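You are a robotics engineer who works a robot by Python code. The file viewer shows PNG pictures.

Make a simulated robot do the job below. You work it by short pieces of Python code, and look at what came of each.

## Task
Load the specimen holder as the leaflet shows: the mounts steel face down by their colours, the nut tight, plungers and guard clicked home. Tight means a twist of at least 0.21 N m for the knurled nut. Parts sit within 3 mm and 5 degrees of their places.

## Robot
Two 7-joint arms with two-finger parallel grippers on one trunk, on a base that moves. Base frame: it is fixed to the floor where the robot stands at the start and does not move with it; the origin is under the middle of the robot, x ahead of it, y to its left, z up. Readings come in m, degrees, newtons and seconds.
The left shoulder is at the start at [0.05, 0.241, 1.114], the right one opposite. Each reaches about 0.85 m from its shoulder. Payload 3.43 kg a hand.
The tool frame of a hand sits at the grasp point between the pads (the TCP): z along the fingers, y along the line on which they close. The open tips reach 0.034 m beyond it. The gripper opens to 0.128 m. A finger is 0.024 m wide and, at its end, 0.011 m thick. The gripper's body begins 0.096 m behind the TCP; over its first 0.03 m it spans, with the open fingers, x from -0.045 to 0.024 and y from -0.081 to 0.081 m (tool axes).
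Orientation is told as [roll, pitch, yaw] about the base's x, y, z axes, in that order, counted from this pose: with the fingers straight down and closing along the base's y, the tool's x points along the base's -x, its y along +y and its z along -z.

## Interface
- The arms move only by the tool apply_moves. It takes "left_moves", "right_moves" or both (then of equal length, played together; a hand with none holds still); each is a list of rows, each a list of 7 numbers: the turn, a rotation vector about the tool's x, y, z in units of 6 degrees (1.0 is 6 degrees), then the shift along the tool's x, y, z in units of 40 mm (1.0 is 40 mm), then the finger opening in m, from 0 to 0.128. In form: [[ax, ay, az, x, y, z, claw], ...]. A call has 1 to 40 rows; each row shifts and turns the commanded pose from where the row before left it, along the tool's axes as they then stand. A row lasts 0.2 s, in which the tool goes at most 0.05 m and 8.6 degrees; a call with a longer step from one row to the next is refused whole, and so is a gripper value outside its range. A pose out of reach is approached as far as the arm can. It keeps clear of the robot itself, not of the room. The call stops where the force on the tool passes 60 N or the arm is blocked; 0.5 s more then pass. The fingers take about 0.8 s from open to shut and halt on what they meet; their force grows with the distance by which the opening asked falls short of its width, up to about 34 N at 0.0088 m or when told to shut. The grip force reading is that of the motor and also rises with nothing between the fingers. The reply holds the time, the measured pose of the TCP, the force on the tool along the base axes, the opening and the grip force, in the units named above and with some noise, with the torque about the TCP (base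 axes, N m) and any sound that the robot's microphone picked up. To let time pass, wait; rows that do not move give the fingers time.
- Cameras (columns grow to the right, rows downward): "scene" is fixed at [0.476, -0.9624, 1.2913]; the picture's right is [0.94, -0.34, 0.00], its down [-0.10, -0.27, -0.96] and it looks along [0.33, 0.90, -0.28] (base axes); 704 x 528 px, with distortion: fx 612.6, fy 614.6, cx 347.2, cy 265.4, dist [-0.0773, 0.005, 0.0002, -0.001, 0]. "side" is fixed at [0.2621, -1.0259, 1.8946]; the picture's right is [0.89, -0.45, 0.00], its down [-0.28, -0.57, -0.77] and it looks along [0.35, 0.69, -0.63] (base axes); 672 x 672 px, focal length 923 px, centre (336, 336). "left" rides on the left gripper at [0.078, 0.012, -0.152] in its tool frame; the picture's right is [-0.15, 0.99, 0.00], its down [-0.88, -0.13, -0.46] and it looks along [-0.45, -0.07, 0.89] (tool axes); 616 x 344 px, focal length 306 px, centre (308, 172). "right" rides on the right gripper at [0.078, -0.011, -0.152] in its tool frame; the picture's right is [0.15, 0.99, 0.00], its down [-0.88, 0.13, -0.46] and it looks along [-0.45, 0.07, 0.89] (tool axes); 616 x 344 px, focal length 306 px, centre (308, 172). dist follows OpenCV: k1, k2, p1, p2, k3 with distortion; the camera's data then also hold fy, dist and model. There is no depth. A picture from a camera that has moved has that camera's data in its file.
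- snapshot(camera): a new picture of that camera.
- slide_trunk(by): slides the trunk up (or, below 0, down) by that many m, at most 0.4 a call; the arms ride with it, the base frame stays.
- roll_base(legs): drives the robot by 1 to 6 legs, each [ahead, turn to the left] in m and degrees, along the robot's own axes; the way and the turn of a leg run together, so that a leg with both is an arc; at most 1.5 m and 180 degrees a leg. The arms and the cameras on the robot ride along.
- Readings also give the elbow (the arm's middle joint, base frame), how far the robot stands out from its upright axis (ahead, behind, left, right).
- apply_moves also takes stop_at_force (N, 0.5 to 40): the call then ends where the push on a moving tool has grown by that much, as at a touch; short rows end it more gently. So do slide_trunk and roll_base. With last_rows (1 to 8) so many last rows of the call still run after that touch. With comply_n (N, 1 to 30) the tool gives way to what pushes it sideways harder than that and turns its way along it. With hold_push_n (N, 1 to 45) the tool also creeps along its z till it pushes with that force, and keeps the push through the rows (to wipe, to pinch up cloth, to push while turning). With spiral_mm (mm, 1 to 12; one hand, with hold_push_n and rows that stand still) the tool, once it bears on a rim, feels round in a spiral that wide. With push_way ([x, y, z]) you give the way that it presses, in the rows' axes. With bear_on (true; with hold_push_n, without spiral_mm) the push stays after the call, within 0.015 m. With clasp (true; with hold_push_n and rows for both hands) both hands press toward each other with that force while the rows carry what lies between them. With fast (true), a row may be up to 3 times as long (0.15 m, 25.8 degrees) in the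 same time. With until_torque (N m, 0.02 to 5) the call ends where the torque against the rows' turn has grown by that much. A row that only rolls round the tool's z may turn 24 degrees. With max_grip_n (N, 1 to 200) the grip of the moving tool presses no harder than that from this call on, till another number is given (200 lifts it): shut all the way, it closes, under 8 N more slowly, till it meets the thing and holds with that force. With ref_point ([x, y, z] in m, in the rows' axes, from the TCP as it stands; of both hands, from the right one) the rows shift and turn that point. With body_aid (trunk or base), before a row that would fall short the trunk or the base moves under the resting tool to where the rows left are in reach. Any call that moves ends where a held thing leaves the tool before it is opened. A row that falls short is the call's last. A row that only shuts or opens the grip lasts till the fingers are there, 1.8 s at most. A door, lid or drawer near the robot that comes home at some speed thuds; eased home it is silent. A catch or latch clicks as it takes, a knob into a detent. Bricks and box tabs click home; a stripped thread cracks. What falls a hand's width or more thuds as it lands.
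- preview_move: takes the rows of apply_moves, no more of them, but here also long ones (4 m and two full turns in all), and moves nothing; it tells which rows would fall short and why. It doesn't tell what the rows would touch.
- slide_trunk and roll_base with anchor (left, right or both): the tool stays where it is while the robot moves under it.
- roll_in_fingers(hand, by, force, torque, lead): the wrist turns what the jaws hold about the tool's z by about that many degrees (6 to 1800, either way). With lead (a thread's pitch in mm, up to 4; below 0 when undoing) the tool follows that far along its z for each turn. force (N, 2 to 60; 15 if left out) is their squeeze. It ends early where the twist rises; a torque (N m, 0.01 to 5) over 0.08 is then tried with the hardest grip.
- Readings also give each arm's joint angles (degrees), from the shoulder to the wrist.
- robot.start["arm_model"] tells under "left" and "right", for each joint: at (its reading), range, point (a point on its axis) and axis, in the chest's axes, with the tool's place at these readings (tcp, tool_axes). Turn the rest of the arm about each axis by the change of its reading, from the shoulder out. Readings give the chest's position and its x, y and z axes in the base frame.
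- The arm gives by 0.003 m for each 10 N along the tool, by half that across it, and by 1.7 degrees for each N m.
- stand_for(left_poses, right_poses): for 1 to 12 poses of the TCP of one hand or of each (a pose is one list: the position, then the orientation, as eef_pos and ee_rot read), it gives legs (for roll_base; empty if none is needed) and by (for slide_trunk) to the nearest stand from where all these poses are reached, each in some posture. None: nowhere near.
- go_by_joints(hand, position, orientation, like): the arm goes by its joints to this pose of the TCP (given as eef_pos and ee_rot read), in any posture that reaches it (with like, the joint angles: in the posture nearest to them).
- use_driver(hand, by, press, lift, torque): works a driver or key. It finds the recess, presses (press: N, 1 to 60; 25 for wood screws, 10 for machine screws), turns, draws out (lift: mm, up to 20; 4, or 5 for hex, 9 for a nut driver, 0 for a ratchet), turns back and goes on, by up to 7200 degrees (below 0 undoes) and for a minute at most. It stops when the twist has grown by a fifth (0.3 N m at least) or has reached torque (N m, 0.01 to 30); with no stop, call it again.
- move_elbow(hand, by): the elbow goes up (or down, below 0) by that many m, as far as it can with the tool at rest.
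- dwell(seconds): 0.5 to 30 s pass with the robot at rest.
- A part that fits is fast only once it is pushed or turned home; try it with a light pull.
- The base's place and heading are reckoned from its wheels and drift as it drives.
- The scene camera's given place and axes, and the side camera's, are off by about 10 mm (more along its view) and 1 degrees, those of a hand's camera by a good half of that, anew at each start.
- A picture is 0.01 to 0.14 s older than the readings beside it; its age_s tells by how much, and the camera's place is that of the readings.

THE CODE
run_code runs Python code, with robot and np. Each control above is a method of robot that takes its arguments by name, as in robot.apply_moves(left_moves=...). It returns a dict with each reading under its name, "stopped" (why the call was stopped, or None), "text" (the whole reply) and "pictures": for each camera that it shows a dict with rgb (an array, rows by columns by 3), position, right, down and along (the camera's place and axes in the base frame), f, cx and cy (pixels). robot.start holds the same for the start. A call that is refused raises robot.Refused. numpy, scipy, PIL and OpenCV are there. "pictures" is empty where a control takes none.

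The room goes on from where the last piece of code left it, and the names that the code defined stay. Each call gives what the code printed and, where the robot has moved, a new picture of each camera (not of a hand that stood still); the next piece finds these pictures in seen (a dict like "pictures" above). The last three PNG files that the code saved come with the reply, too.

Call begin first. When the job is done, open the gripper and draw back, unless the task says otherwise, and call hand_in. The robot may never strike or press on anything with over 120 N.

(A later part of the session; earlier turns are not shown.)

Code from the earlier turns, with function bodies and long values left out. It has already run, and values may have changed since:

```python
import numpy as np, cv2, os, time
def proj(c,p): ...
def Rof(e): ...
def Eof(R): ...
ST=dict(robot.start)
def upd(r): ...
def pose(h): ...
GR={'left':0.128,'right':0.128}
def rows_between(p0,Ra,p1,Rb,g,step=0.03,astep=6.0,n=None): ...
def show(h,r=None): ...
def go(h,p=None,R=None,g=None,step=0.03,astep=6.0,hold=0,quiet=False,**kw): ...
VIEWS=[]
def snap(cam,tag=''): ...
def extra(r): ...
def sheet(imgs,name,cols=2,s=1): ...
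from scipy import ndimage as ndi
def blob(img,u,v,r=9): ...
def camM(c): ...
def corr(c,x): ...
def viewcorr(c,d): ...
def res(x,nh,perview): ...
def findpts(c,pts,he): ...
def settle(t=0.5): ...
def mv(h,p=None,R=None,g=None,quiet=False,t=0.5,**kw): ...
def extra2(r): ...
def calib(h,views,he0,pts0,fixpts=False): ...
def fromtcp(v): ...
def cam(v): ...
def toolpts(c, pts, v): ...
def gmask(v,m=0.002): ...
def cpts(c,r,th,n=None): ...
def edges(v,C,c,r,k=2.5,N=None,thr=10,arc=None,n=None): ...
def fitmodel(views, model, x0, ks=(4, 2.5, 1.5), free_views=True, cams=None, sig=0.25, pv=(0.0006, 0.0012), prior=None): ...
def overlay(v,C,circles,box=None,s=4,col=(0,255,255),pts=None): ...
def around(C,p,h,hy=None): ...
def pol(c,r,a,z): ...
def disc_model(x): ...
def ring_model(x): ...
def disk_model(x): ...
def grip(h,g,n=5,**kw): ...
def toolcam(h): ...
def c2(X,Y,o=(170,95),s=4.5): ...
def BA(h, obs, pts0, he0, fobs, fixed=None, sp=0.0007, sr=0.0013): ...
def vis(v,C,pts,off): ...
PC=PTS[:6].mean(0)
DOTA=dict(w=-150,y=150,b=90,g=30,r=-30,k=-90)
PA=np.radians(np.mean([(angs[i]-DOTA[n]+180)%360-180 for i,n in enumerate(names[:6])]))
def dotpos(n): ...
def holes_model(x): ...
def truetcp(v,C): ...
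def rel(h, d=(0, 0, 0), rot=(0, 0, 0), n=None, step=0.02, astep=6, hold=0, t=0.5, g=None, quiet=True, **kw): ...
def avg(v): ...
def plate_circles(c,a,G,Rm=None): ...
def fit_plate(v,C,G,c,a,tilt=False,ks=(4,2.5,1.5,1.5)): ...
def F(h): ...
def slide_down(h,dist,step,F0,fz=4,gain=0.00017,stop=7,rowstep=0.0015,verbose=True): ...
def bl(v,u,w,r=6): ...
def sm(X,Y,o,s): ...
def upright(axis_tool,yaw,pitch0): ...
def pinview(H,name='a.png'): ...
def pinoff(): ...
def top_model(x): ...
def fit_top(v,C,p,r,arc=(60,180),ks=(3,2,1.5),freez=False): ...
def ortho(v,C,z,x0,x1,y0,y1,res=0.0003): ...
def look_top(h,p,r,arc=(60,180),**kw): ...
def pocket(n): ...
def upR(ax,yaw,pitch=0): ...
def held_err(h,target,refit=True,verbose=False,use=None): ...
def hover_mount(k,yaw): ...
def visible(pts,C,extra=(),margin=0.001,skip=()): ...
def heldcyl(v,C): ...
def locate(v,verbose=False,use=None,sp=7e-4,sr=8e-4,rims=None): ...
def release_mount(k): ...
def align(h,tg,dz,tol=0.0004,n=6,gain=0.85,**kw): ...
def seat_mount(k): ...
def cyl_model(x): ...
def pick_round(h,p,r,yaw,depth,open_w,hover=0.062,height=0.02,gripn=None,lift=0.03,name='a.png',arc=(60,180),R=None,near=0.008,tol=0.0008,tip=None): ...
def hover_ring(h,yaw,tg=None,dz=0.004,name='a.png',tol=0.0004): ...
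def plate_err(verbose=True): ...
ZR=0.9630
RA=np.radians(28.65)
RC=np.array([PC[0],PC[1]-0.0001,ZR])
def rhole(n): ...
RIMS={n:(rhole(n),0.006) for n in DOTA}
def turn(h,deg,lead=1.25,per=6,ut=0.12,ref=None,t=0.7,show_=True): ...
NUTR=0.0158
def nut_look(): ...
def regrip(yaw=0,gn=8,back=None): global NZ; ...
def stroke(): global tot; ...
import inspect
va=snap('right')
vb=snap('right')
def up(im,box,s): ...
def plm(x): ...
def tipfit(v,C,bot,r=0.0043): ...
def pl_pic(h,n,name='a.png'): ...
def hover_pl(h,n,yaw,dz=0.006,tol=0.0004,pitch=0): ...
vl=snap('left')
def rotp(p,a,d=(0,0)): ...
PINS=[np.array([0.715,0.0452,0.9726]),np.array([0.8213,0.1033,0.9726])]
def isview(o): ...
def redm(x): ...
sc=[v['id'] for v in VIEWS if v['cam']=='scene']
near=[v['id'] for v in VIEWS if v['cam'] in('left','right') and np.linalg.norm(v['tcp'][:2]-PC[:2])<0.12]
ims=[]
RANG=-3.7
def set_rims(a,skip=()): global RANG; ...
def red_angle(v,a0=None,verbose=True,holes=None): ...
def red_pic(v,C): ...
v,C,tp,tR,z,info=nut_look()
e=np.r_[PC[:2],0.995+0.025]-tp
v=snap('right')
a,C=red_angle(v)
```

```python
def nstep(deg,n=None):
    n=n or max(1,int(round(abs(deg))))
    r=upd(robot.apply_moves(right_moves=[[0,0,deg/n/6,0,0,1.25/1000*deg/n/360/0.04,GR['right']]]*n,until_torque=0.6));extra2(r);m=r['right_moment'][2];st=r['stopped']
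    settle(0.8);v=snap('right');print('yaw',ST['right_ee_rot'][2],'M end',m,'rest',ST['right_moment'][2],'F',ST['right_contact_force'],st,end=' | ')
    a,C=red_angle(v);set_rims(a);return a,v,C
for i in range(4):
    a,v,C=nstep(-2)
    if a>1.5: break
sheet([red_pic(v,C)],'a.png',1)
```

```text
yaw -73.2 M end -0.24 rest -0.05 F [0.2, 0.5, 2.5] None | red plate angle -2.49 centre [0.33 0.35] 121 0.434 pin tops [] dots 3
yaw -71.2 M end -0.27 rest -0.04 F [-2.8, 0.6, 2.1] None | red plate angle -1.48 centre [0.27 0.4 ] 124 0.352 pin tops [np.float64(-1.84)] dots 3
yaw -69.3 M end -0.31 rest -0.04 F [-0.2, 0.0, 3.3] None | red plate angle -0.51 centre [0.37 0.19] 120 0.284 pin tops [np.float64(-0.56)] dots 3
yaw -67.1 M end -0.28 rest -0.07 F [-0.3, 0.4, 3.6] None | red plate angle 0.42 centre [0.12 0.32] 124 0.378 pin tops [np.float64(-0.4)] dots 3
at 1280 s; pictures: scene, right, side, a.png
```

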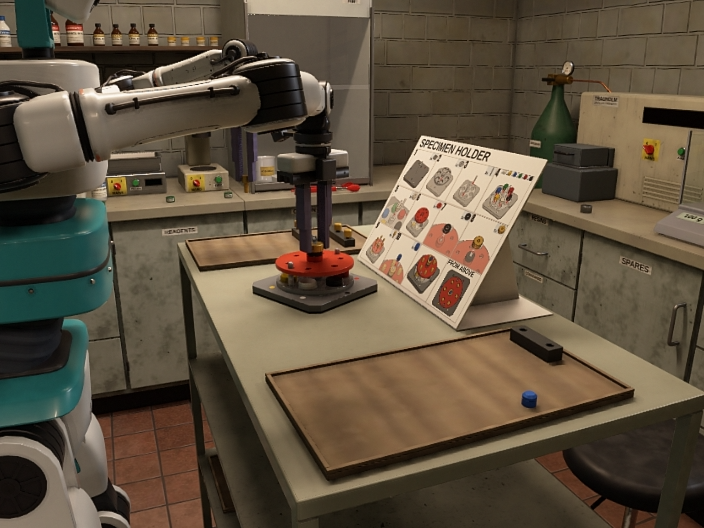

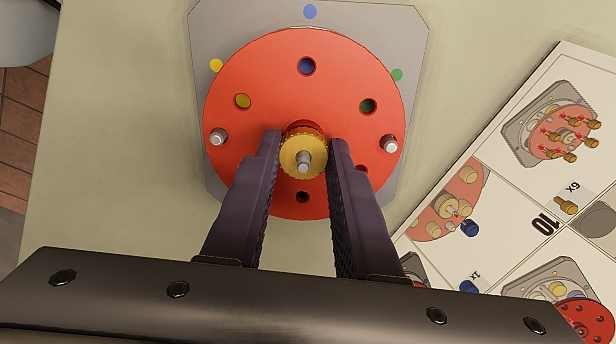

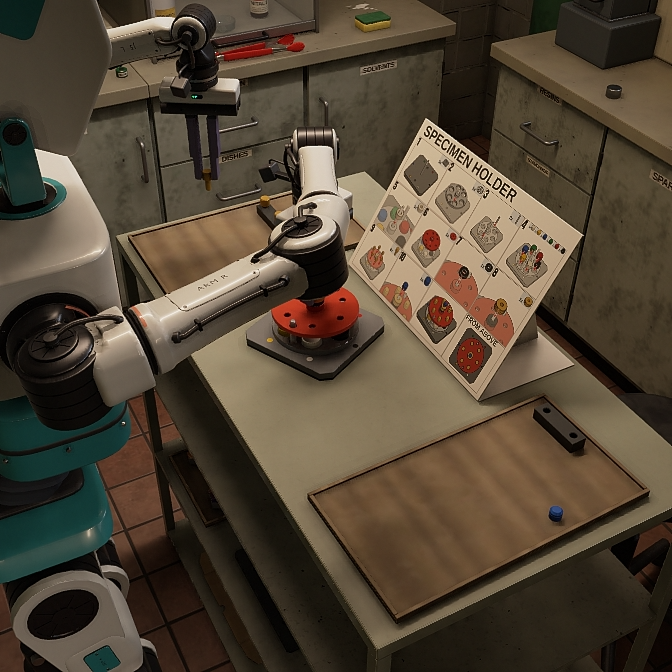

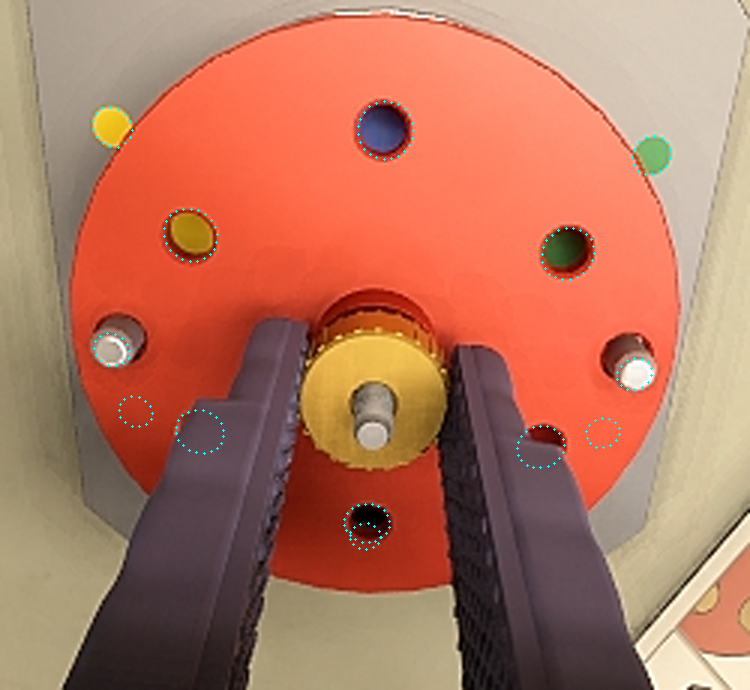

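```python
ms=[]
for i in range(8):
    r=upd(robot.apply_moves(right_moves=[[0,0,1/6,0,0,1.25/1000/360/0.04,GR['right']]]*4,until_torque=0.55));extra2(r);ms.append(r['right_moment'][2])
    print(i,'yaw',r['right_ee_rot'][2],'M end',r['right_moment'],'F',r['right_contact_force'],'w',r['right_grip_width'],r['stopped'])
    if r['stopped'] or (len(ms)>1 and np.mean(ms[-2:])>0.42): break
settle(1.0);show('right');v=snap('right');a,C=red_angle(v,-3);set_rims(a)
for i in range(8):
    a,v,C=nstep(-3 if a<0.7 else -2)
    if a>2.0: break
sheet([red_pic(v,C)],'a.png',1)
```

```text
0 yaw -71.0 M end [-0.04, 0.04, 0.13] F [-0.1, -0.1, 2.3] w 0.0307 None
1 yaw -74.6 M end [-0.06, -0.05, 0.23] F [0.4, -0.2, -0.1] w 0.0307 None
2 yaw -78.4 M end [0.04, -0.03, 0.29] F [-0.1, 1.6, 1.9] w 0.0308 None
3 yaw -82.6 M end [0.0, -0.07, 0.37] F [0.2, 0.0, 0.3] w 0.0308 None
4 yaw -86.2 M end [0.02, -0.01, 0.34] F [0.7, 0.1, 0.3] w 0.0311 None
5 yaw -90.2 M end [0.05, -0.01, 0.36] F [1.0, 2.1, 0.8] w 0.0307 None
6 yaw -94.6 M end [-0.01, -0.01, 0.3] F [1.4, 0.0, 0.1] w 0.031 None
7 yaw -98.6 M end [-0.03, 0.02, 0.22] F [-1.6, -0.3, 0.3] w 0.031 None
right t 1289.5 pos [0.7683, 0.0738, 1.0202] rot [-0.1, 0.1, -98.9] F [0.3, -0.7, -0.3] M [-0.01, -0.03, 0.15] w 0.031 gf 34.3 q [100.3, -4.2, -100.2, 64.2, -75.9, 84.7, -14.0] stop None
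red plate angle -3.67 centre [0.15 0.42] 127 0.363 pin tops [np.float64(-3.87)] dots 2
yaw -96.2 M end -0.22 rest -0.03 F [-0.8, -1.1, -0.3] None | red plate angle -2.83 centre [0.14 0.36] 128 0.394 pin tops [np.float64(-3.34)] dots 2
yaw -93.3 M end -0.25 rest -0.05 F [0.6, 0.0, 0.4] None | red plate angle -1.88 centre [0.22 0.43] 135 0.349 pin tops [np.float64(-2.67)] dots 2
yaw -90.3 M end -0.16 rest -0.06 F [-1.4, 2.0, 0.0] None | red plate angle -1.0 centre [0.41 0.35] 131 0.344 pin tops [np.float64(-1.56)] dots 2
yaw -87.2 M end -0.14 rest -0.06 F [-0.5, 0.5, 0.9] None | red plate angle -0.69 centre [0.35 0.48] 125 0.371 pin tops [np.float64(-0.3)] dots 3
yaw -84.4 M end -0.09 rest 0.03 F [1.7, -0.5, 0.8] None | red plate angle -0.73 centre [0.1  0.29] 114 0.276 pin tops [np.float64(-0.05), np.float64(-0.37)] dots 3
yaw -81.1 M end -0.12 rest -0.01 F [0.1, 0.3, -0.2] None | red plate angle 0.05 centre [0.16 0.29] 133 0.409 pin tops [np.float64(0.07)] dots 3
yaw -78.0 M end -0.22 rest -0.05 F [0.0, -0.3, -0.8] None | red plate angle 0.76 centre [0.24 0.27] 134 0.356 pin tops [np.float64(0.09)] dots 3
yaw -76.4 M end -0.24 rest -0.07 F [-2.7, -1.3, -0.5] None | red plate angle 1.21 centre [0.22 0.27] 133 0.333 pin tops [np.float64(1.04), np.float64(1.8)] dots 3
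at 1302 s; pictures: scene, right, side, a.png
```

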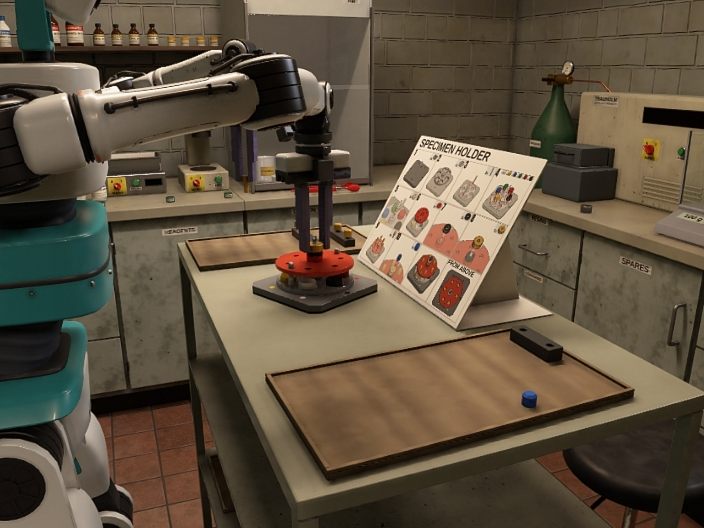

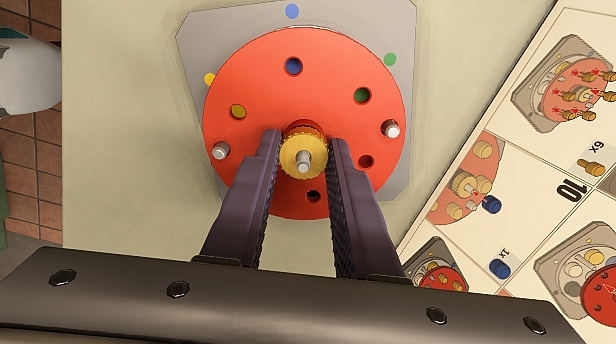

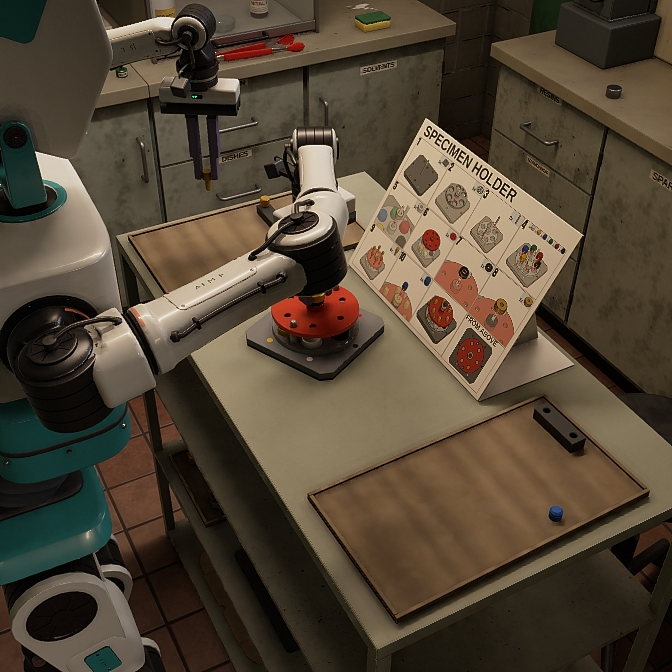

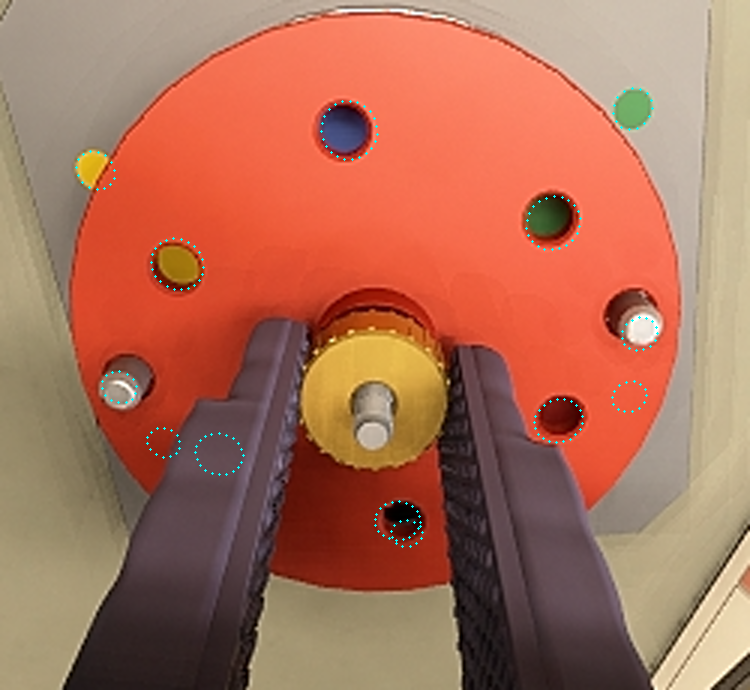

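```python
def nut_polar(v,r0=0.0150,r1=0.0175,z=0.9950,nr=10):
    C,n=locate(v,rims={})
    x,_,info=fitmodel([v],lambda x:[((x[0],x[1],z),NUTR,(0,180))],list(PC[:2]),ks=(2,1.5),free_views=False,cams=[C])
    th=np.radians(np.arange(0,360,0.5));rr=np.linspace(r0,r1,nr)
    P=np.stack([x[0]+rr[:,None]*np.cos(th),x[1]+rr[:,None]*np.sin(th),np.full((nr,len(th)),z)],-1)
    uv=proj(C,P.reshape(-1,3)).reshape(nr,len(th),2).astype(np.float32)
    im=cv2.remap(v['rgb'],uv[...,0],uv[...,1],cv2.INTER_CUBIC)
    top=ortho_plain(v,C,z,x,0.018)
    return im,top,np.degrees(np.arctan2(*(C['position']-PC)[1::-1]))
def ortho_plain(v,C,z,c,h,n=240):
    xs=np.linspace(c[0]-h,c[0]+h,n);ys=np.linspace(c[1]+h,c[1]-h,n);X,Y=np.meshgrid(xs,ys)
    uv=proj(C,np.stack([X.ravel(),Y.ravel(),np.full(X.size,z)],1)).astype(np.float32).reshape(X.shape+(2,))
    return cv2.remap(v['rgb'],uv[...,0],uv[...,1],cv2.INTER_CUBIC)
ids=[v['id'] for v in VIEWS[275:] if v['cam']=='right' and np.linalg.norm(v['tcp']-np.r_[PC[:2],1.02])<0.006]
print(ids)
rows=[];tops=[]
for i in ids:
    v=VIEWS[i];im,top,ca=nut_polar(v)
    g=im.astype(float)[3:8].mean(0)@[0.3,0.7,0];g=g-ndi.gaussian_filter1d(g,20,mode='wrap');th=np.arange(0,360,0.5);d=np.abs((th-ca+180)%360-180);w=((d<55)|(d>130))*1.0
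    sp=[abs((g*w*np.exp(-1j*k*np.radians(th))).sum()) for k in range(16,33)];k=24
    ph=-np.degrees(np.angle((g*w*np.exp(-1j*k*np.radians(th))).sum()))/k
    print(i,'yaw',round(Eof(v['R'])[2],1),'w',v['w'],'best k',16+int(np.argmax(sp)),'knurl phase',round(ph%15,1),'rel hand',round((ph-Eof(v['R'])[2])%15,1))
    rows.append(cv2.resize(im,None,fx=2,fy=3));t=top.astype(float).mean(2);t=np.clip(128+12*(t-ndi.gaussian_filter(t,8)),0,255).astype(np.uint8);t=np.dstack([t]*3);cv2.putText(t,str(i),(5,20),0,0.6,(0,255,255),2);tops.append(t)
sheet([np.vstack(rows)],'a.png',1);sheet(tops,'b.png',7)
```

```text
[275, 276, 277, 278, 281, 282, 283, 284, 311, 312, 313, 314, 315, 316, 317, 318, 319, 320, 321, 322, 323, 324, 325, 326, 327, 328]
275 yaw -4.9 w 0.0405 best k 24 knurl phase 5.5 rel hand 10.4
276 yaw -4.9 w 0.0405 best k 25 knurl phase 4.9 rel hand 9.8
277 yaw -4.9 w 0.0405 best k 25 knurl phase 5.4 rel hand 10.3
278 yaw -4.9 w 0.0405 best k 24 knurl phase 5.4 rel hand 10.3
281 yaw -28.9 w 0.0305 best k 25 knurl phase 13.8 rel hand 12.7
282 yaw -28.9 w 0.0305 best k 25 knurl phase 13.8 rel hand 12.7
283 yaw -76.6 w 0.0309 best k 24 knurl phase 12.6 rel hand 14.2
284 yaw -85.1 w 0.0419 best k 24 knurl phase 5.0 rel hand 0.1
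311 yaw -75.3 w 0.0397 best k 24 knurl phase 4.9 rel hand 5.2
312 yaw -75.3 w 0.0397 best k 24 knurl phase 5.1 rel hand 5.4
313 yaw -75.1 w 0.0397 best k 24 knurl phase 5.0 rel hand 5.1
314 yaw -75.2 w 0.0397 best k 24 knurl phase 5.4 rel hand 5.6
315 yaw -75.2 w 0.0307 best k 24 knurl phase 5.4 rel hand 5.6
316 yaw -73.2 w 0.0307 best k 25 knurl phase 7.9 rel hand 6.1
317 yaw -71.2 w 0.0308 best k 24 knurl phase 9.2 rel hand 5.4
318 yaw -69.3 w 0.0308 best k 24 knurl phase 10.7 rel hand 5.0
319 yaw -67.1 w 0.0308 best k 24 knurl phase 12.6 rel hand 4.7
320 yaw -98.9 w 0.031 best k 24 knurl phase 14.2 rel hand 8.1
321 yaw -96.2 w 0.031 best k 24 knurl phase 0.6 rel hand 6.8
322 yaw -93.3 w 0.031 best k 24 knurl phase 2.3 rel hand 5.6
323 yaw -90.3 w 0.0309 best k 24 knurl phase 3.5 rel hand 3.8
324 yaw -87.2 w 0.0308 best k 24 knurl phase 4.3 rel hand 1.5
325 yaw -84.4 w 0.0307 best k 24 knurl phase 4.8 rel hand 14.2
326 yaw -81.1 w 0.0306 best k 24 knurl phase 5.9 rel hand 12.0
327 yaw -78.0 w 0.0305 best k 24 knurl phase 7.2 rel hand 10.2
328 yaw -76.4 w 0.0305 best k 24 knurl phase 8.6 rel hand 10.0
at 1302 s; pictures: a.png, b.png
```

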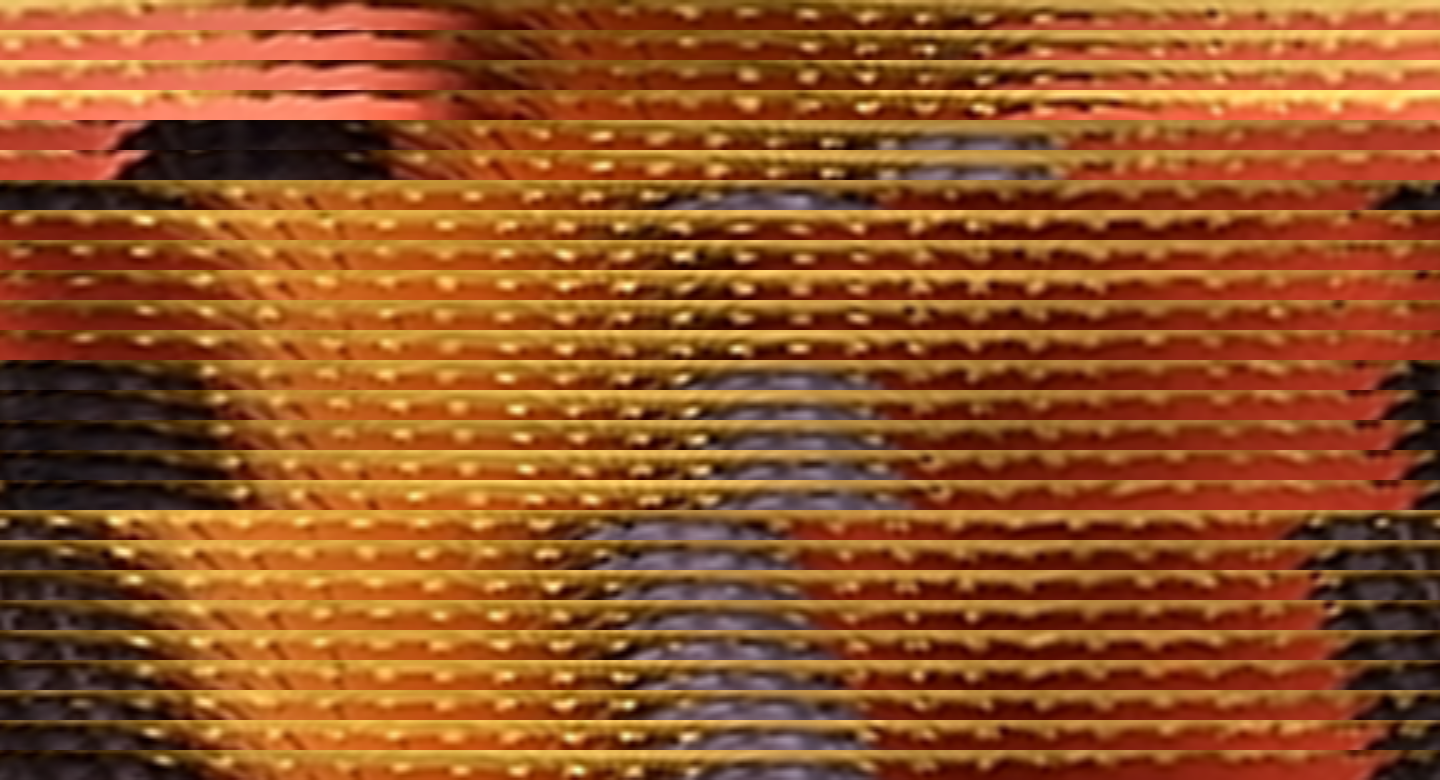

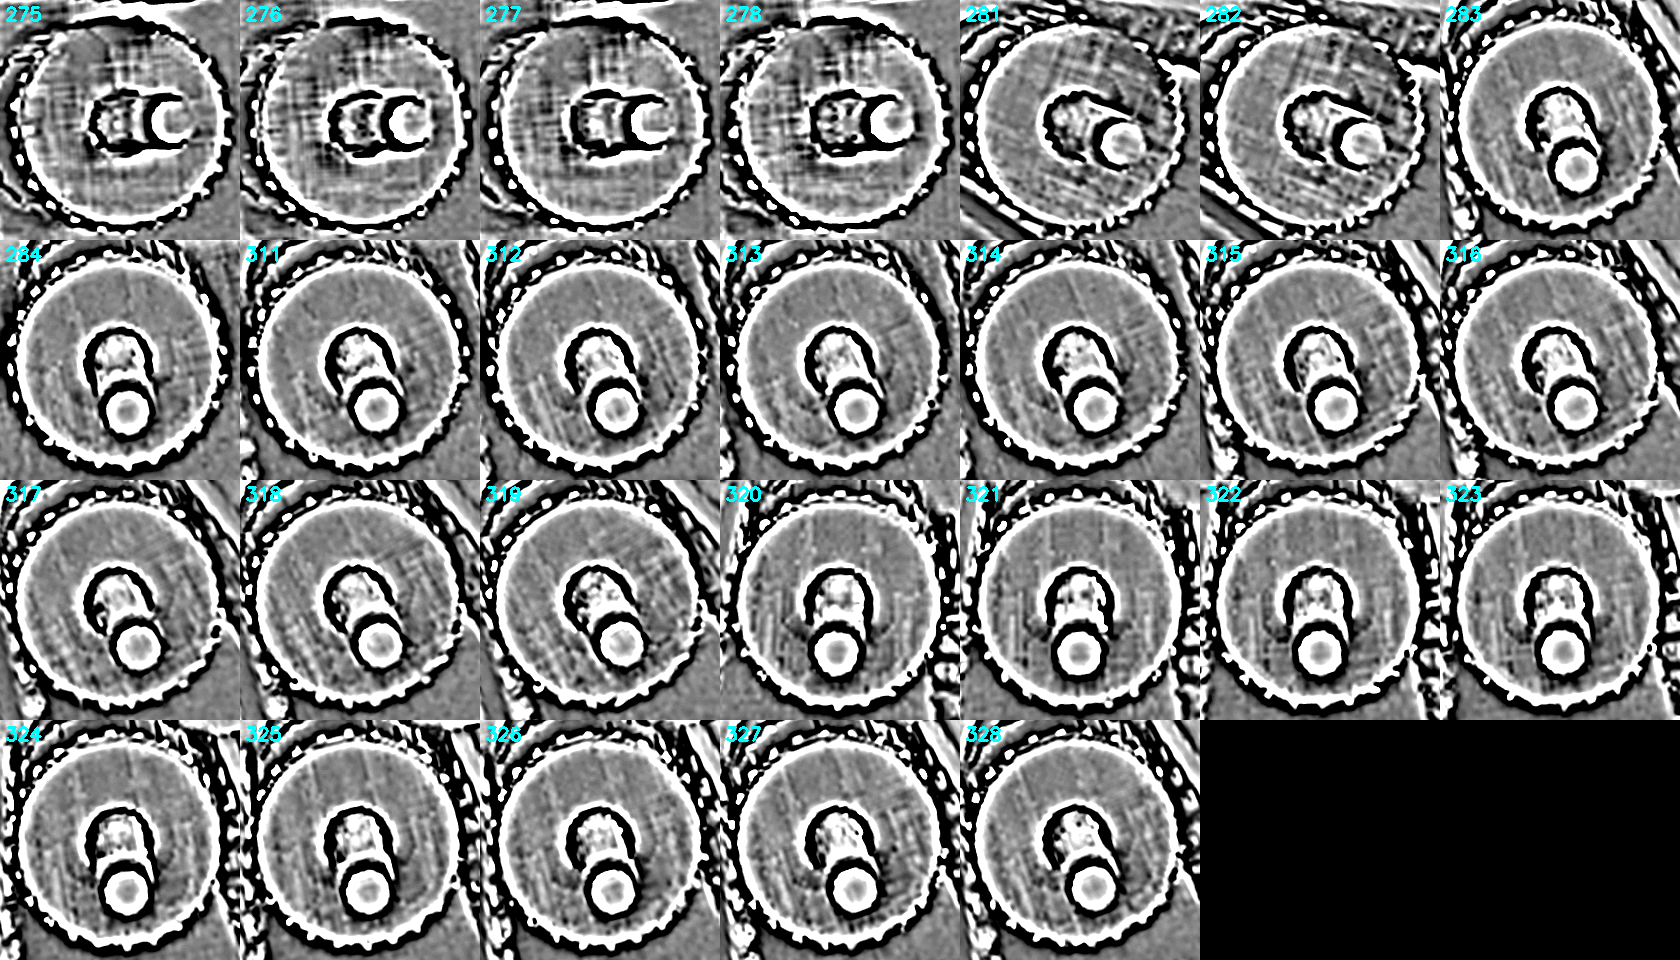

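```python
def nut_tex(v,z=0.9950):
    C,n=locate(v,rims={})
    x,_,info=fitmodel([v],lambda x:[((x[0],x[1],z),NUTR,(0,180))],list(PC[:2]),ks=(2,1.5),free_views=False,cams=[C])
    t=ortho_plain(v,C,z,x,0.018).astype(np.float32)@np.array([0.4,0.6,0],np.float32)
    g=np.linspace(-0.018,0.018,240);X,Y=np.meshgrid(g,-g);R_=np.hypot(X,Y);ca=np.arctan2(*(C['position']-PC)[1::-1])
    al=-(X*np.cos(ca)+Y*np.sin(ca));pe=-X*np.sin(ca)+Y*np.cos(ca)
    m=((R_>0.0072)&(R_<0.0135)&~((al>0)&(np.abs(pe)<0.0062))).astype(np.float32)
    lo=ndi.gaussian_filter(t*m,7)/np.maximum(ndi.gaussian_filter(m,7),1e-3)
    return (ndi.gaussian_filter(t,1.0)/lo-1)*m,m
TX={i:nut_tex(VIEWS[i]) for i in ids}
def rotcorr(i,j,rng):
    a,ma=TX[i];b,mb=TX[j];out=[]
    for ang in rng:
        best=-1
        for dx in(-2,0,2):
          for dy in(-2,0,2):
            M=cv2.getRotationMatrix2D((119.5,119.5),float(ang),1);M[:,2]+=(dx,dy);a2=cv2.warpAffine(a,M,(240,240));m2=cv2.warpAffine(ma,M,(240,240))*mb
            best=max(best,(a2*b*m2).sum()/np.sqrt((a2*a2*m2).sum()*(b*b*m2).sum()))
        out.append(best)
    out=np.array(out);return out
for i,j in [(284,311),(315,319),(319,320),(315,320),(320,328),(315,328),(283,315),(282,283)]:
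    rng=np.arange(-60,31,1.0);c=rotcorr(i,j,rng);k=np.argsort(-c)[:4];print(i,j,[(rng[q],round(float(c[q]),2)) for q in k])
```

```text
code98:10: RuntimeWarning: divide by zero encountered in divide
  return (ndi.gaussian_filter(t,1.0)/lo-1)*m,m
code98:10: RuntimeWarning: invalid value encountered in multiply
  return (ndi.gaussian_filter(t,1.0)/lo-1)*m,m
284 311 [(np.float64(-60.0), -1.0), (np.float64(-59.0), -1.0), (np.float64(-58.0), -1.0), (np.float64(-57.0), -1.0)]
315 319 [(np.float64(-60.0), -1.0), (np.float64(-59.0), -1.0), (np.float64(-58.0), -1.0), (np.float64(-57.0), -1.0)]
319 320 [(np.float64(-60.0), -1.0), (np.float64(-59.0), -1.0), (np.float64(-58.0), -1.0), (np.float64(-57.0), -1.0)]
315 320 [(np.float64(-60.0), -1.0), (np.float64(-59.0), -1.0), (np.float64(-58.0), -1.0), (np.float64(-57.0), -1.0)]
320 328 [(np.float64(-60.0), -1.0), (np.float64(-59.0), -1.0), (np.float64(-58.0), -1.0), (np.float64(-57.0), -1.0)]
315 328 [(np.float64(-60.0), -1.0), (np.float64(-59.0), -1.0), (np.float64(-58.0), -1.0), (np.float64(-57.0), -1.0)]
283 315 [(np.float64(-60.0), -1.0), (np.float64(-59.0), -1.0), (np.float64(-58.0), -1.0), (np.float64(-57.0), -1.0)]
282 283 [(np.float64(-60.0), -1.0), (np.float64(-59.0), -1.0), (np.float64(-58.0), -1.0), (np.float64(-57.0), -1.0)]
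at 1302 s; pictures: none, as the robot has not moved
```

```python
TX={i:(np.nan_to_num(a,nan=0,posinf=0,neginf=0).astype(np.float32),m) for i,(a,m) in TX.items()}
for i,j in [(284,311),(315,319),(319,320),(315,320),(320,328),(315,328),(283,315),(282,283)]:
    rng=np.arange(-60,31,1.0);c=rotcorr(i,j,rng);k=np.argsort(-c)[:4];print(i,j,[(float(rng[q]),round(float(c[q]),2)) for q in k])
ims=[]
for i in (315,319,320,328):
    t=np.clip(128+TX[i][0]*4000,0,255).astype(np.uint8);t=cv2.resize(np.dstack([t]*3),None,fx=2,fy=2);cv2.putText(t,str(i),(5,20),0,0.6,(0,255,255),2);ims.append(t)
sheet(ims,'a.png',4)
```

```text
284 311 [(10.0, 0.51), (9.0, 0.51), (11.0, 0.51), (12.0, 0.49)]
315 319 [(8.0, 0.75), (9.0, 0.74), (7.0, 0.73), (10.0, 0.69)]
319 320 [(-31.0, 0.57), (-32.0, 0.56), (-33.0, 0.55), (-30.0, 0.54)]
315 320 [(-23.0, 0.63), (-24.0, 0.62), (-22.0, 0.61), (-25.0, 0.6)]
320 328 [(22.0, 0.67), (23.0, 0.67), (21.0, 0.64), (24.0, 0.63)]
315 328 [(-1.0, 0.84), (-2.0, 0.83), (0.0, 0.83), (-3.0, 0.77)]
283 315 [(1.0, 0.83), (2.0, 0.82), (0.0, 0.79), (3.0, 0.77)]
282 283 [(-45.0, 0.48), (-46.0, 0.48), (-47.0, 0.47), (-44.0, 0.47)]
at 1302 s; pictures: a.png
```

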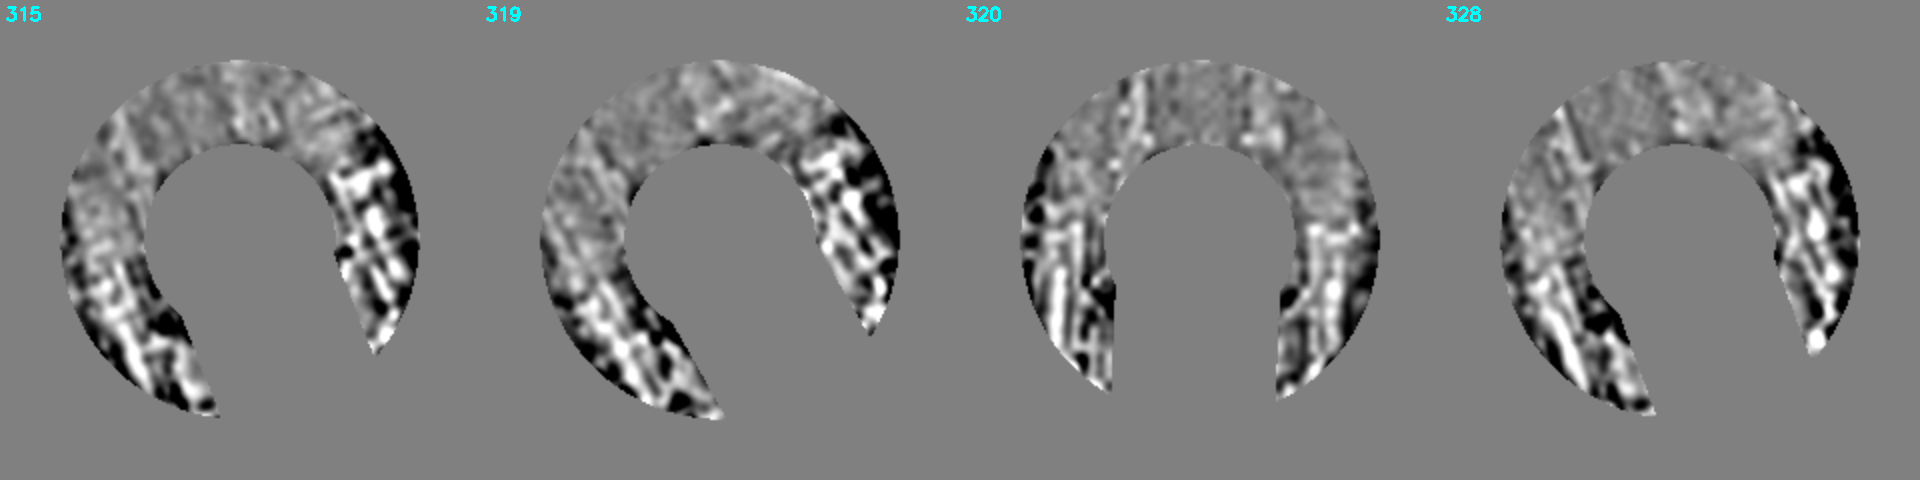

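```python
def knurl(v):
    im,top,ca=nut_polar(v)
    g=im.astype(float)[3:8].mean(0)@[0.3,0.7,0];g=g-ndi.gaussian_filter1d(g,20,mode='wrap');th=np.arange(0,360,0.5);d=np.abs((th-ca+180)%360-180);w=((d<55)|(d>130))*1.0
    ph=-np.degrees(np.angle((g*w*np.exp(-1j*24*np.radians(th))).sum()))/24
    return round(ph%15,1),round((ph-Eof(v['R'])[2])%15,1)
a,v,C=nstep(3,n=1);print(knurl(v))
if a>0.3:
    a,v,C=nstep(1.5,n=1);print(knurl(v))
sheet([red_pic(v,C)],'a.png',1)
```

```text
yaw -79.0 M end 0.27 rest 0.08 F [-2.8, -0.2, 2.1] None | red plate angle 0.3 centre [0.12 0.3 ] 132 0.398 pin tops [np.float64(0.95), np.float64(0.78)] dots 3
(np.float64(6.7), np.float64(10.7))
at 1303 s; pictures: scene, side, a.png
```

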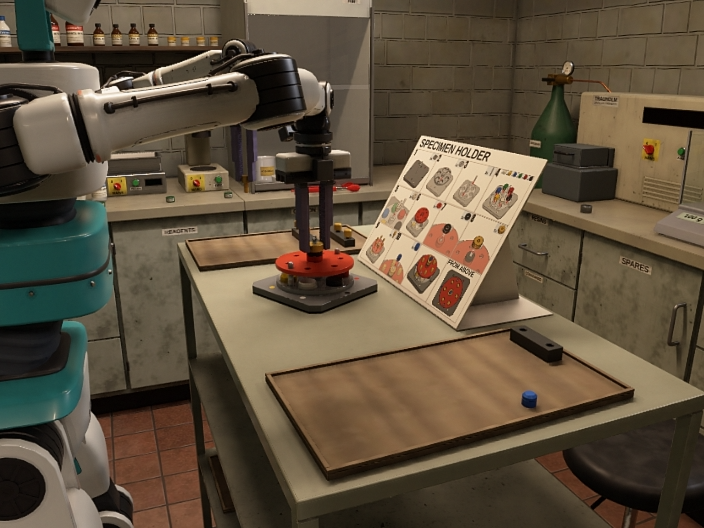

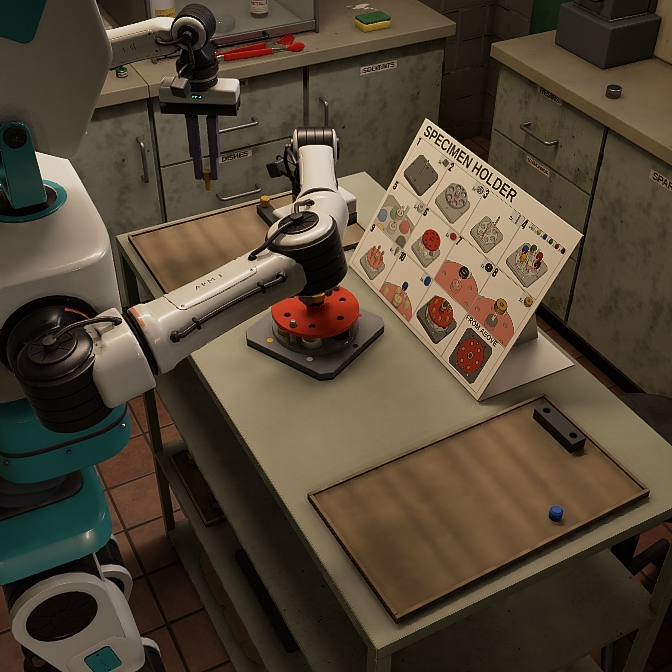

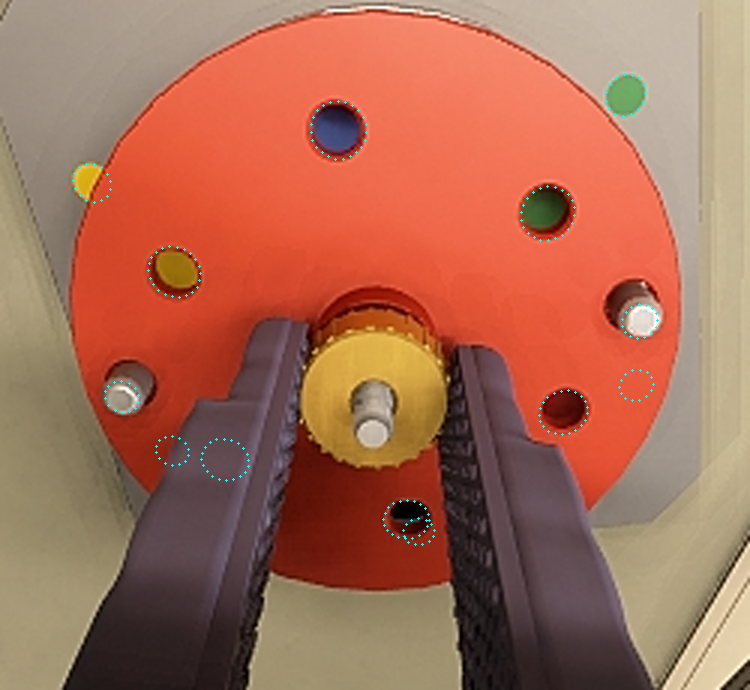

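```python
ph0=knurl(v)[0];Nabs=1.5
def nstep2(deg,n,ut=0.55):
    global ph0,Nabs
    y0=ST['right_ee_rot'][2]
    r=upd(robot.apply_moves(right_moves=[[0,0,deg/n/6,0,0,1.25/1000*deg/n/360/0.04,GR['right']]]*n,until_torque=ut));extra2(r);m=r['right_moment'][2];st=r['stopped']
    settle(0.5);v=snap('right');dy=ST['right_ee_rot'][2]-y0;ph,rh=knurl(v);d=(ph-ph0-dy/2+7.5)%15-7.5+dy/2;ph0=ph;Nabs+=d
    print('hand',round(dy,1),'nut',round(d,1),'N',round(Nabs,1),'rel',rh,'w',ST['right_grip_width'],'M end',m,'rest',ST['right_moment'][2],'F',ST['right_contact_force'],end=' | ')
    a,C=red_angle(v);set_rims(a);return a,v,C,st,rh
for i in range(5):
    a,v,C,st,rh=nstep2(6,2)
    if st or Nabs<-20 or not(8<rh<15 or rh<2): break
sheet([red_pic(v,C)],'a.png',1)
```

```text
hand -6.0 nut -3.0 N -1.5 rel 13.7 w 0.0307 M end 0.34 rest 0.13 F [-0.7, 0.0, 1.5] | red plate angle -0.56 centre [0.2  0.45] 134 0.388 pin tops [np.float64(0.2), np.float64(-1.1)] dots 3
hand -5.8 nut -3.2 N -4.7 rel 1.3 w 0.0307 M end 0.32 rest 0.16 F [-1.5, -1.7, -0.6] | red plate angle -1.67 centre [0.32 0.42] 127 0.36 pin tops [np.float64(-2.22)] dots 2
hand -5.9 nut -1.4 N -6.1 rel 5.8 w 0.0313 M end 0.23 rest 0.16 F [0.2, -0.8, 0.3] | red plate angle -2.53 centre [0.26 0.38] 131 0.271 pin tops [np.float64(-3.09)] dots 2
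at 1307 s; pictures: scene, right, side, a.png
```

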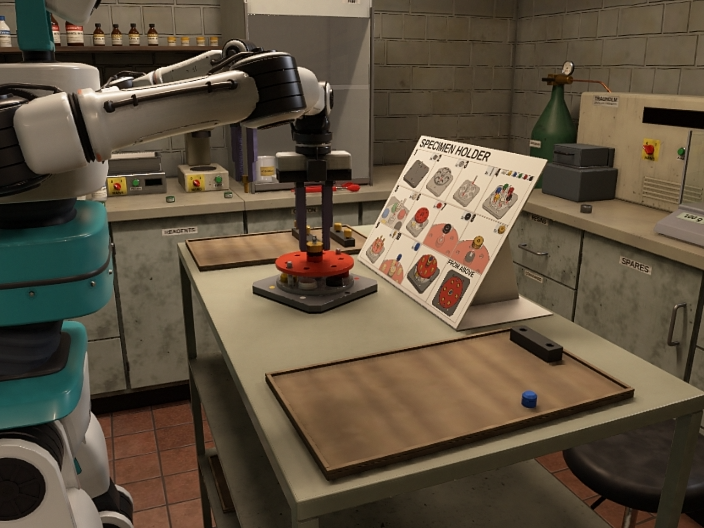

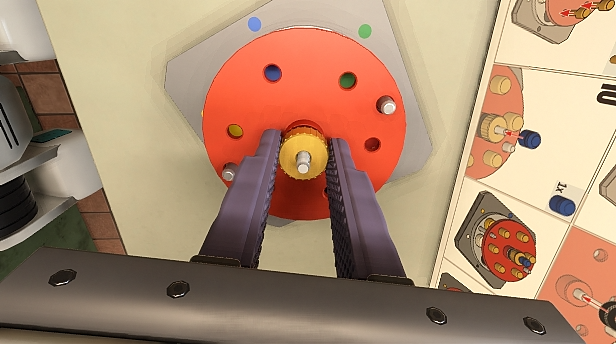

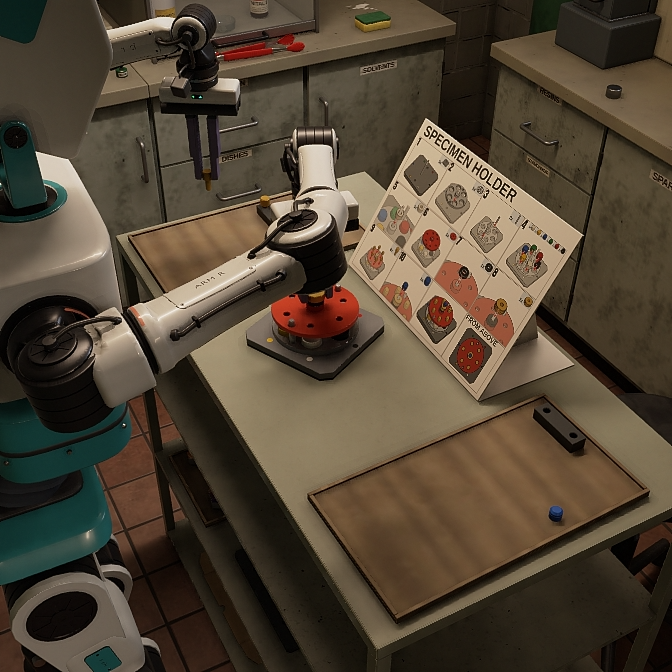

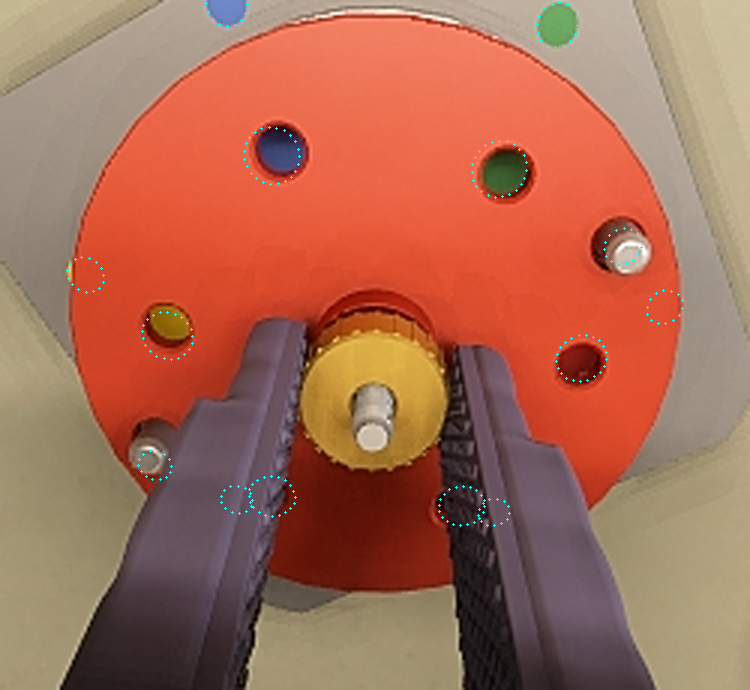

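```python
for i in range(10):
    a,v,C,st,rh=nstep2(-4 if a<-1 else -2.5,3)
    if a>0.5 or st: break
a,v,C,st,rh=nstep2(3,1)
sheet([red_pic(v,C)],'a.png',1)
```

```text
hand 3.7 nut 1.1 N -5.0 rel 3.2 w 0.0309 M end -0.15 rest -0.07 F [-2.5, -0.2, -0.2] | red plate angle -1.71 centre [0.36 0.43] 140 0.424 pin tops [np.float64(-2.35)] dots 2
hand 3.9 nut 0.8 N -4.2 rel 0.1 w 0.0307 M end -0.11 rest -0.11 F [-3.5, -0.6, 0.7] | red plate angle -1.27 centre [0.34 0.43] 131 0.33 pin tops [np.float64(-1.59)] dots 2
hand 3.9 nut 0.7 N -3.5 rel 11.9 w 0.0307 M end -0.14 rest -0.02 F [-3.6, 1.3, 1.1] | red plate angle -1.03 centre [0.14 0.46] 132 0.362 pin tops [np.float64(0.37), np.float64(-0.96)] dots 3
hand 3.9 nut 1.4 N -2.1 rel 9.4 w 0.0306 M end -0.2 rest -0.04 F [-0.7, 0.9, 2.0] | red plate angle 0.05 centre [0.37 0.25] 130 0.342 pin tops [np.float64(-0.42), np.float64(0.44)] dots 3
hand 2.6 nut 1.6 N -0.5 rel 8.4 w 0.0306 M end -0.23 rest -0.08 F [0.2, 1.1, -0.6] | red plate angle 0.75 centre [0.22 0.25] 134 0.333 pin tops [np.float64(1.32), np.float64(1.12)] dots 3
hand -2.9 nut -1.0 N -1.5 rel 10.3 w 0.0306 M end 0.27 rest 0.08 F [-2.0, 0.9, -0.5] | red plate angle 0.17 centre [0.28 0.23] 133 0.358 pin tops [np.float64(-0.53)] dots 3
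at 1315 s; pictures: scene, right, side, a.png
```

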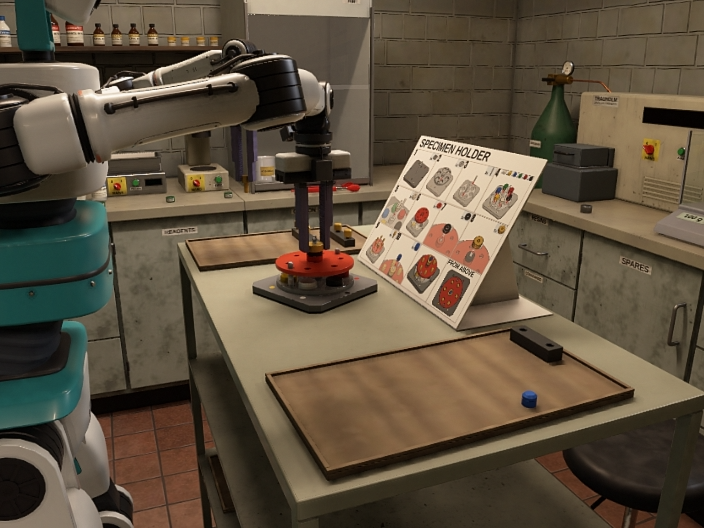

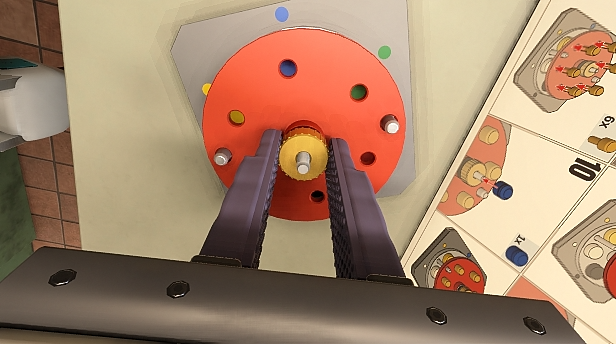

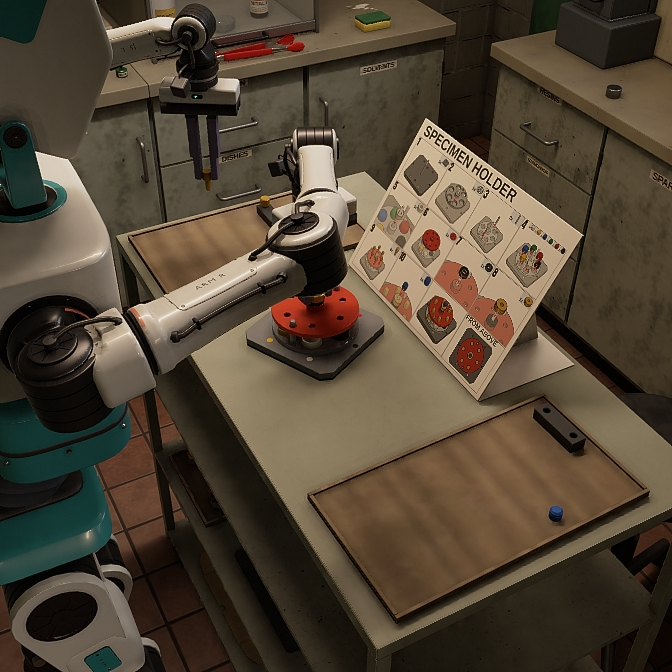

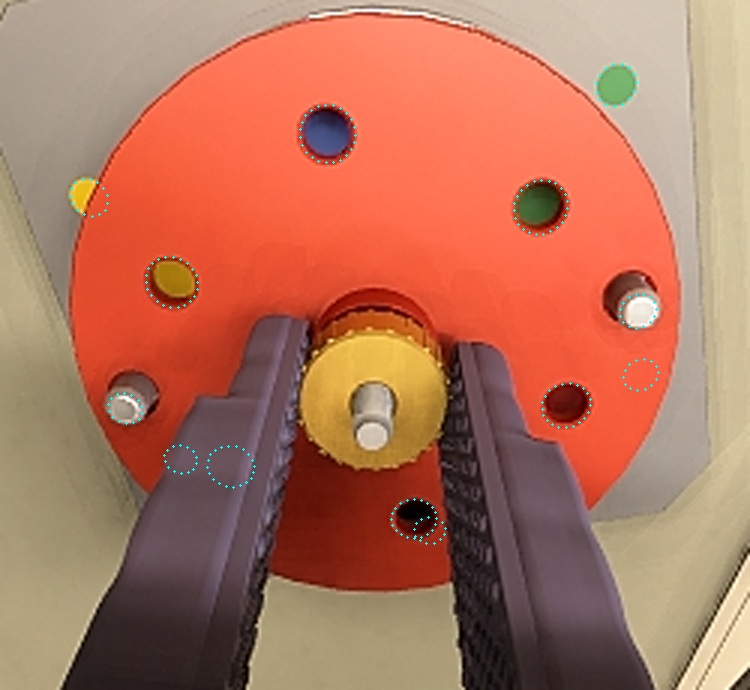

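```python
grip('right',0.044)
v=snap('right');print(knurl(v));red_angle(v)
upd(robot.dwell(seconds=25))
v=snap('right');print(knurl(v));a,C=red_angle(v)
rel('right',[0,0,0.04],step=0.008,stop_at_force=5,quiet=False)
As=[]
for yaw in (-88,-40,10):
    mv('right',[PC[0],PC[1],1.065],[0,0,yaw],quiet=True);v=snap('right');a,C=red_angle(v);As.append(a)
print(As)
sheet([red_pic(v,C)],'a.png',1)
mv('right',[0.76,0.03,1.10],[0,0,-40],quiet=True)
mv('right',[0.80,-0.30,1.10],[0,0,-70],quiet=True)
mv('right',[0.86,-0.38,1.06],[0,0,-60])
```

```text
right t 1316.6 pos [0.7688, 0.0743, 1.0194] rot [0.0, 0.0, -81.6] F [0.3, 0.2, -1.2] M [0.03, -0.01, -0.01] w 0.0446 gf 0.0 q [99.3, -4.3, -98.8, 63.6, -77.3, 85.8, -31.4] stop None
(np.float64(3.6), np.float64(10.2))
red plate angle -0.06 centre [0.22 0.11] 115 0.306 pin tops [np.float64(0.3)] dots 3
(np.float64(3.6), np.float64(10.2))
red plate angle 0.25 centre [0.35 0.25] 127 0.346 pin tops [] dots 3
right t 1344.4 pos [0.7685, 0.0727, 1.0575] rot [0.0, 0.0, -81.6] F [0.0, 0.4, 0.9] M [0.0, 0.01, -0.01] w 0.0446 gf 0.0 q [102.7, -4.5, -96.4, 62.1, -75.2, 89.6, -32.3] stop None
red plate angle 0.07 centre [-0.01  0.19] 133 0.307 pin tops [np.float64(0.36)] dots 3
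red plate angle 0.34 centre [ 0.12 -0.09] 136 0.255 pin tops [np.float64(0.47)] dots 2
red plate angle 0.38 centre [0.06 0.19] 115 0.211 pin tops [np.float64(-0.32), np.float64(0.21)] dots 3
[np.float64(0.07438543177531468), np.float64(0.3364489436020967), np.float64(0.3766840496979026)]
right t 1358.9 pos [0.8617, -0.3808, 1.0593] rot [0.2, 0.2, -60.1] F [-0.4, -0.6, 0.4] M [-0.03, -0.02, 0.02] w 0.0446 gf 0.0 q [101.5, 43.0, -98.4, 57.3, -82.5, 94.0, -105.7] stop None
at 1359 s; pictures: scene, right, side, a.png
```

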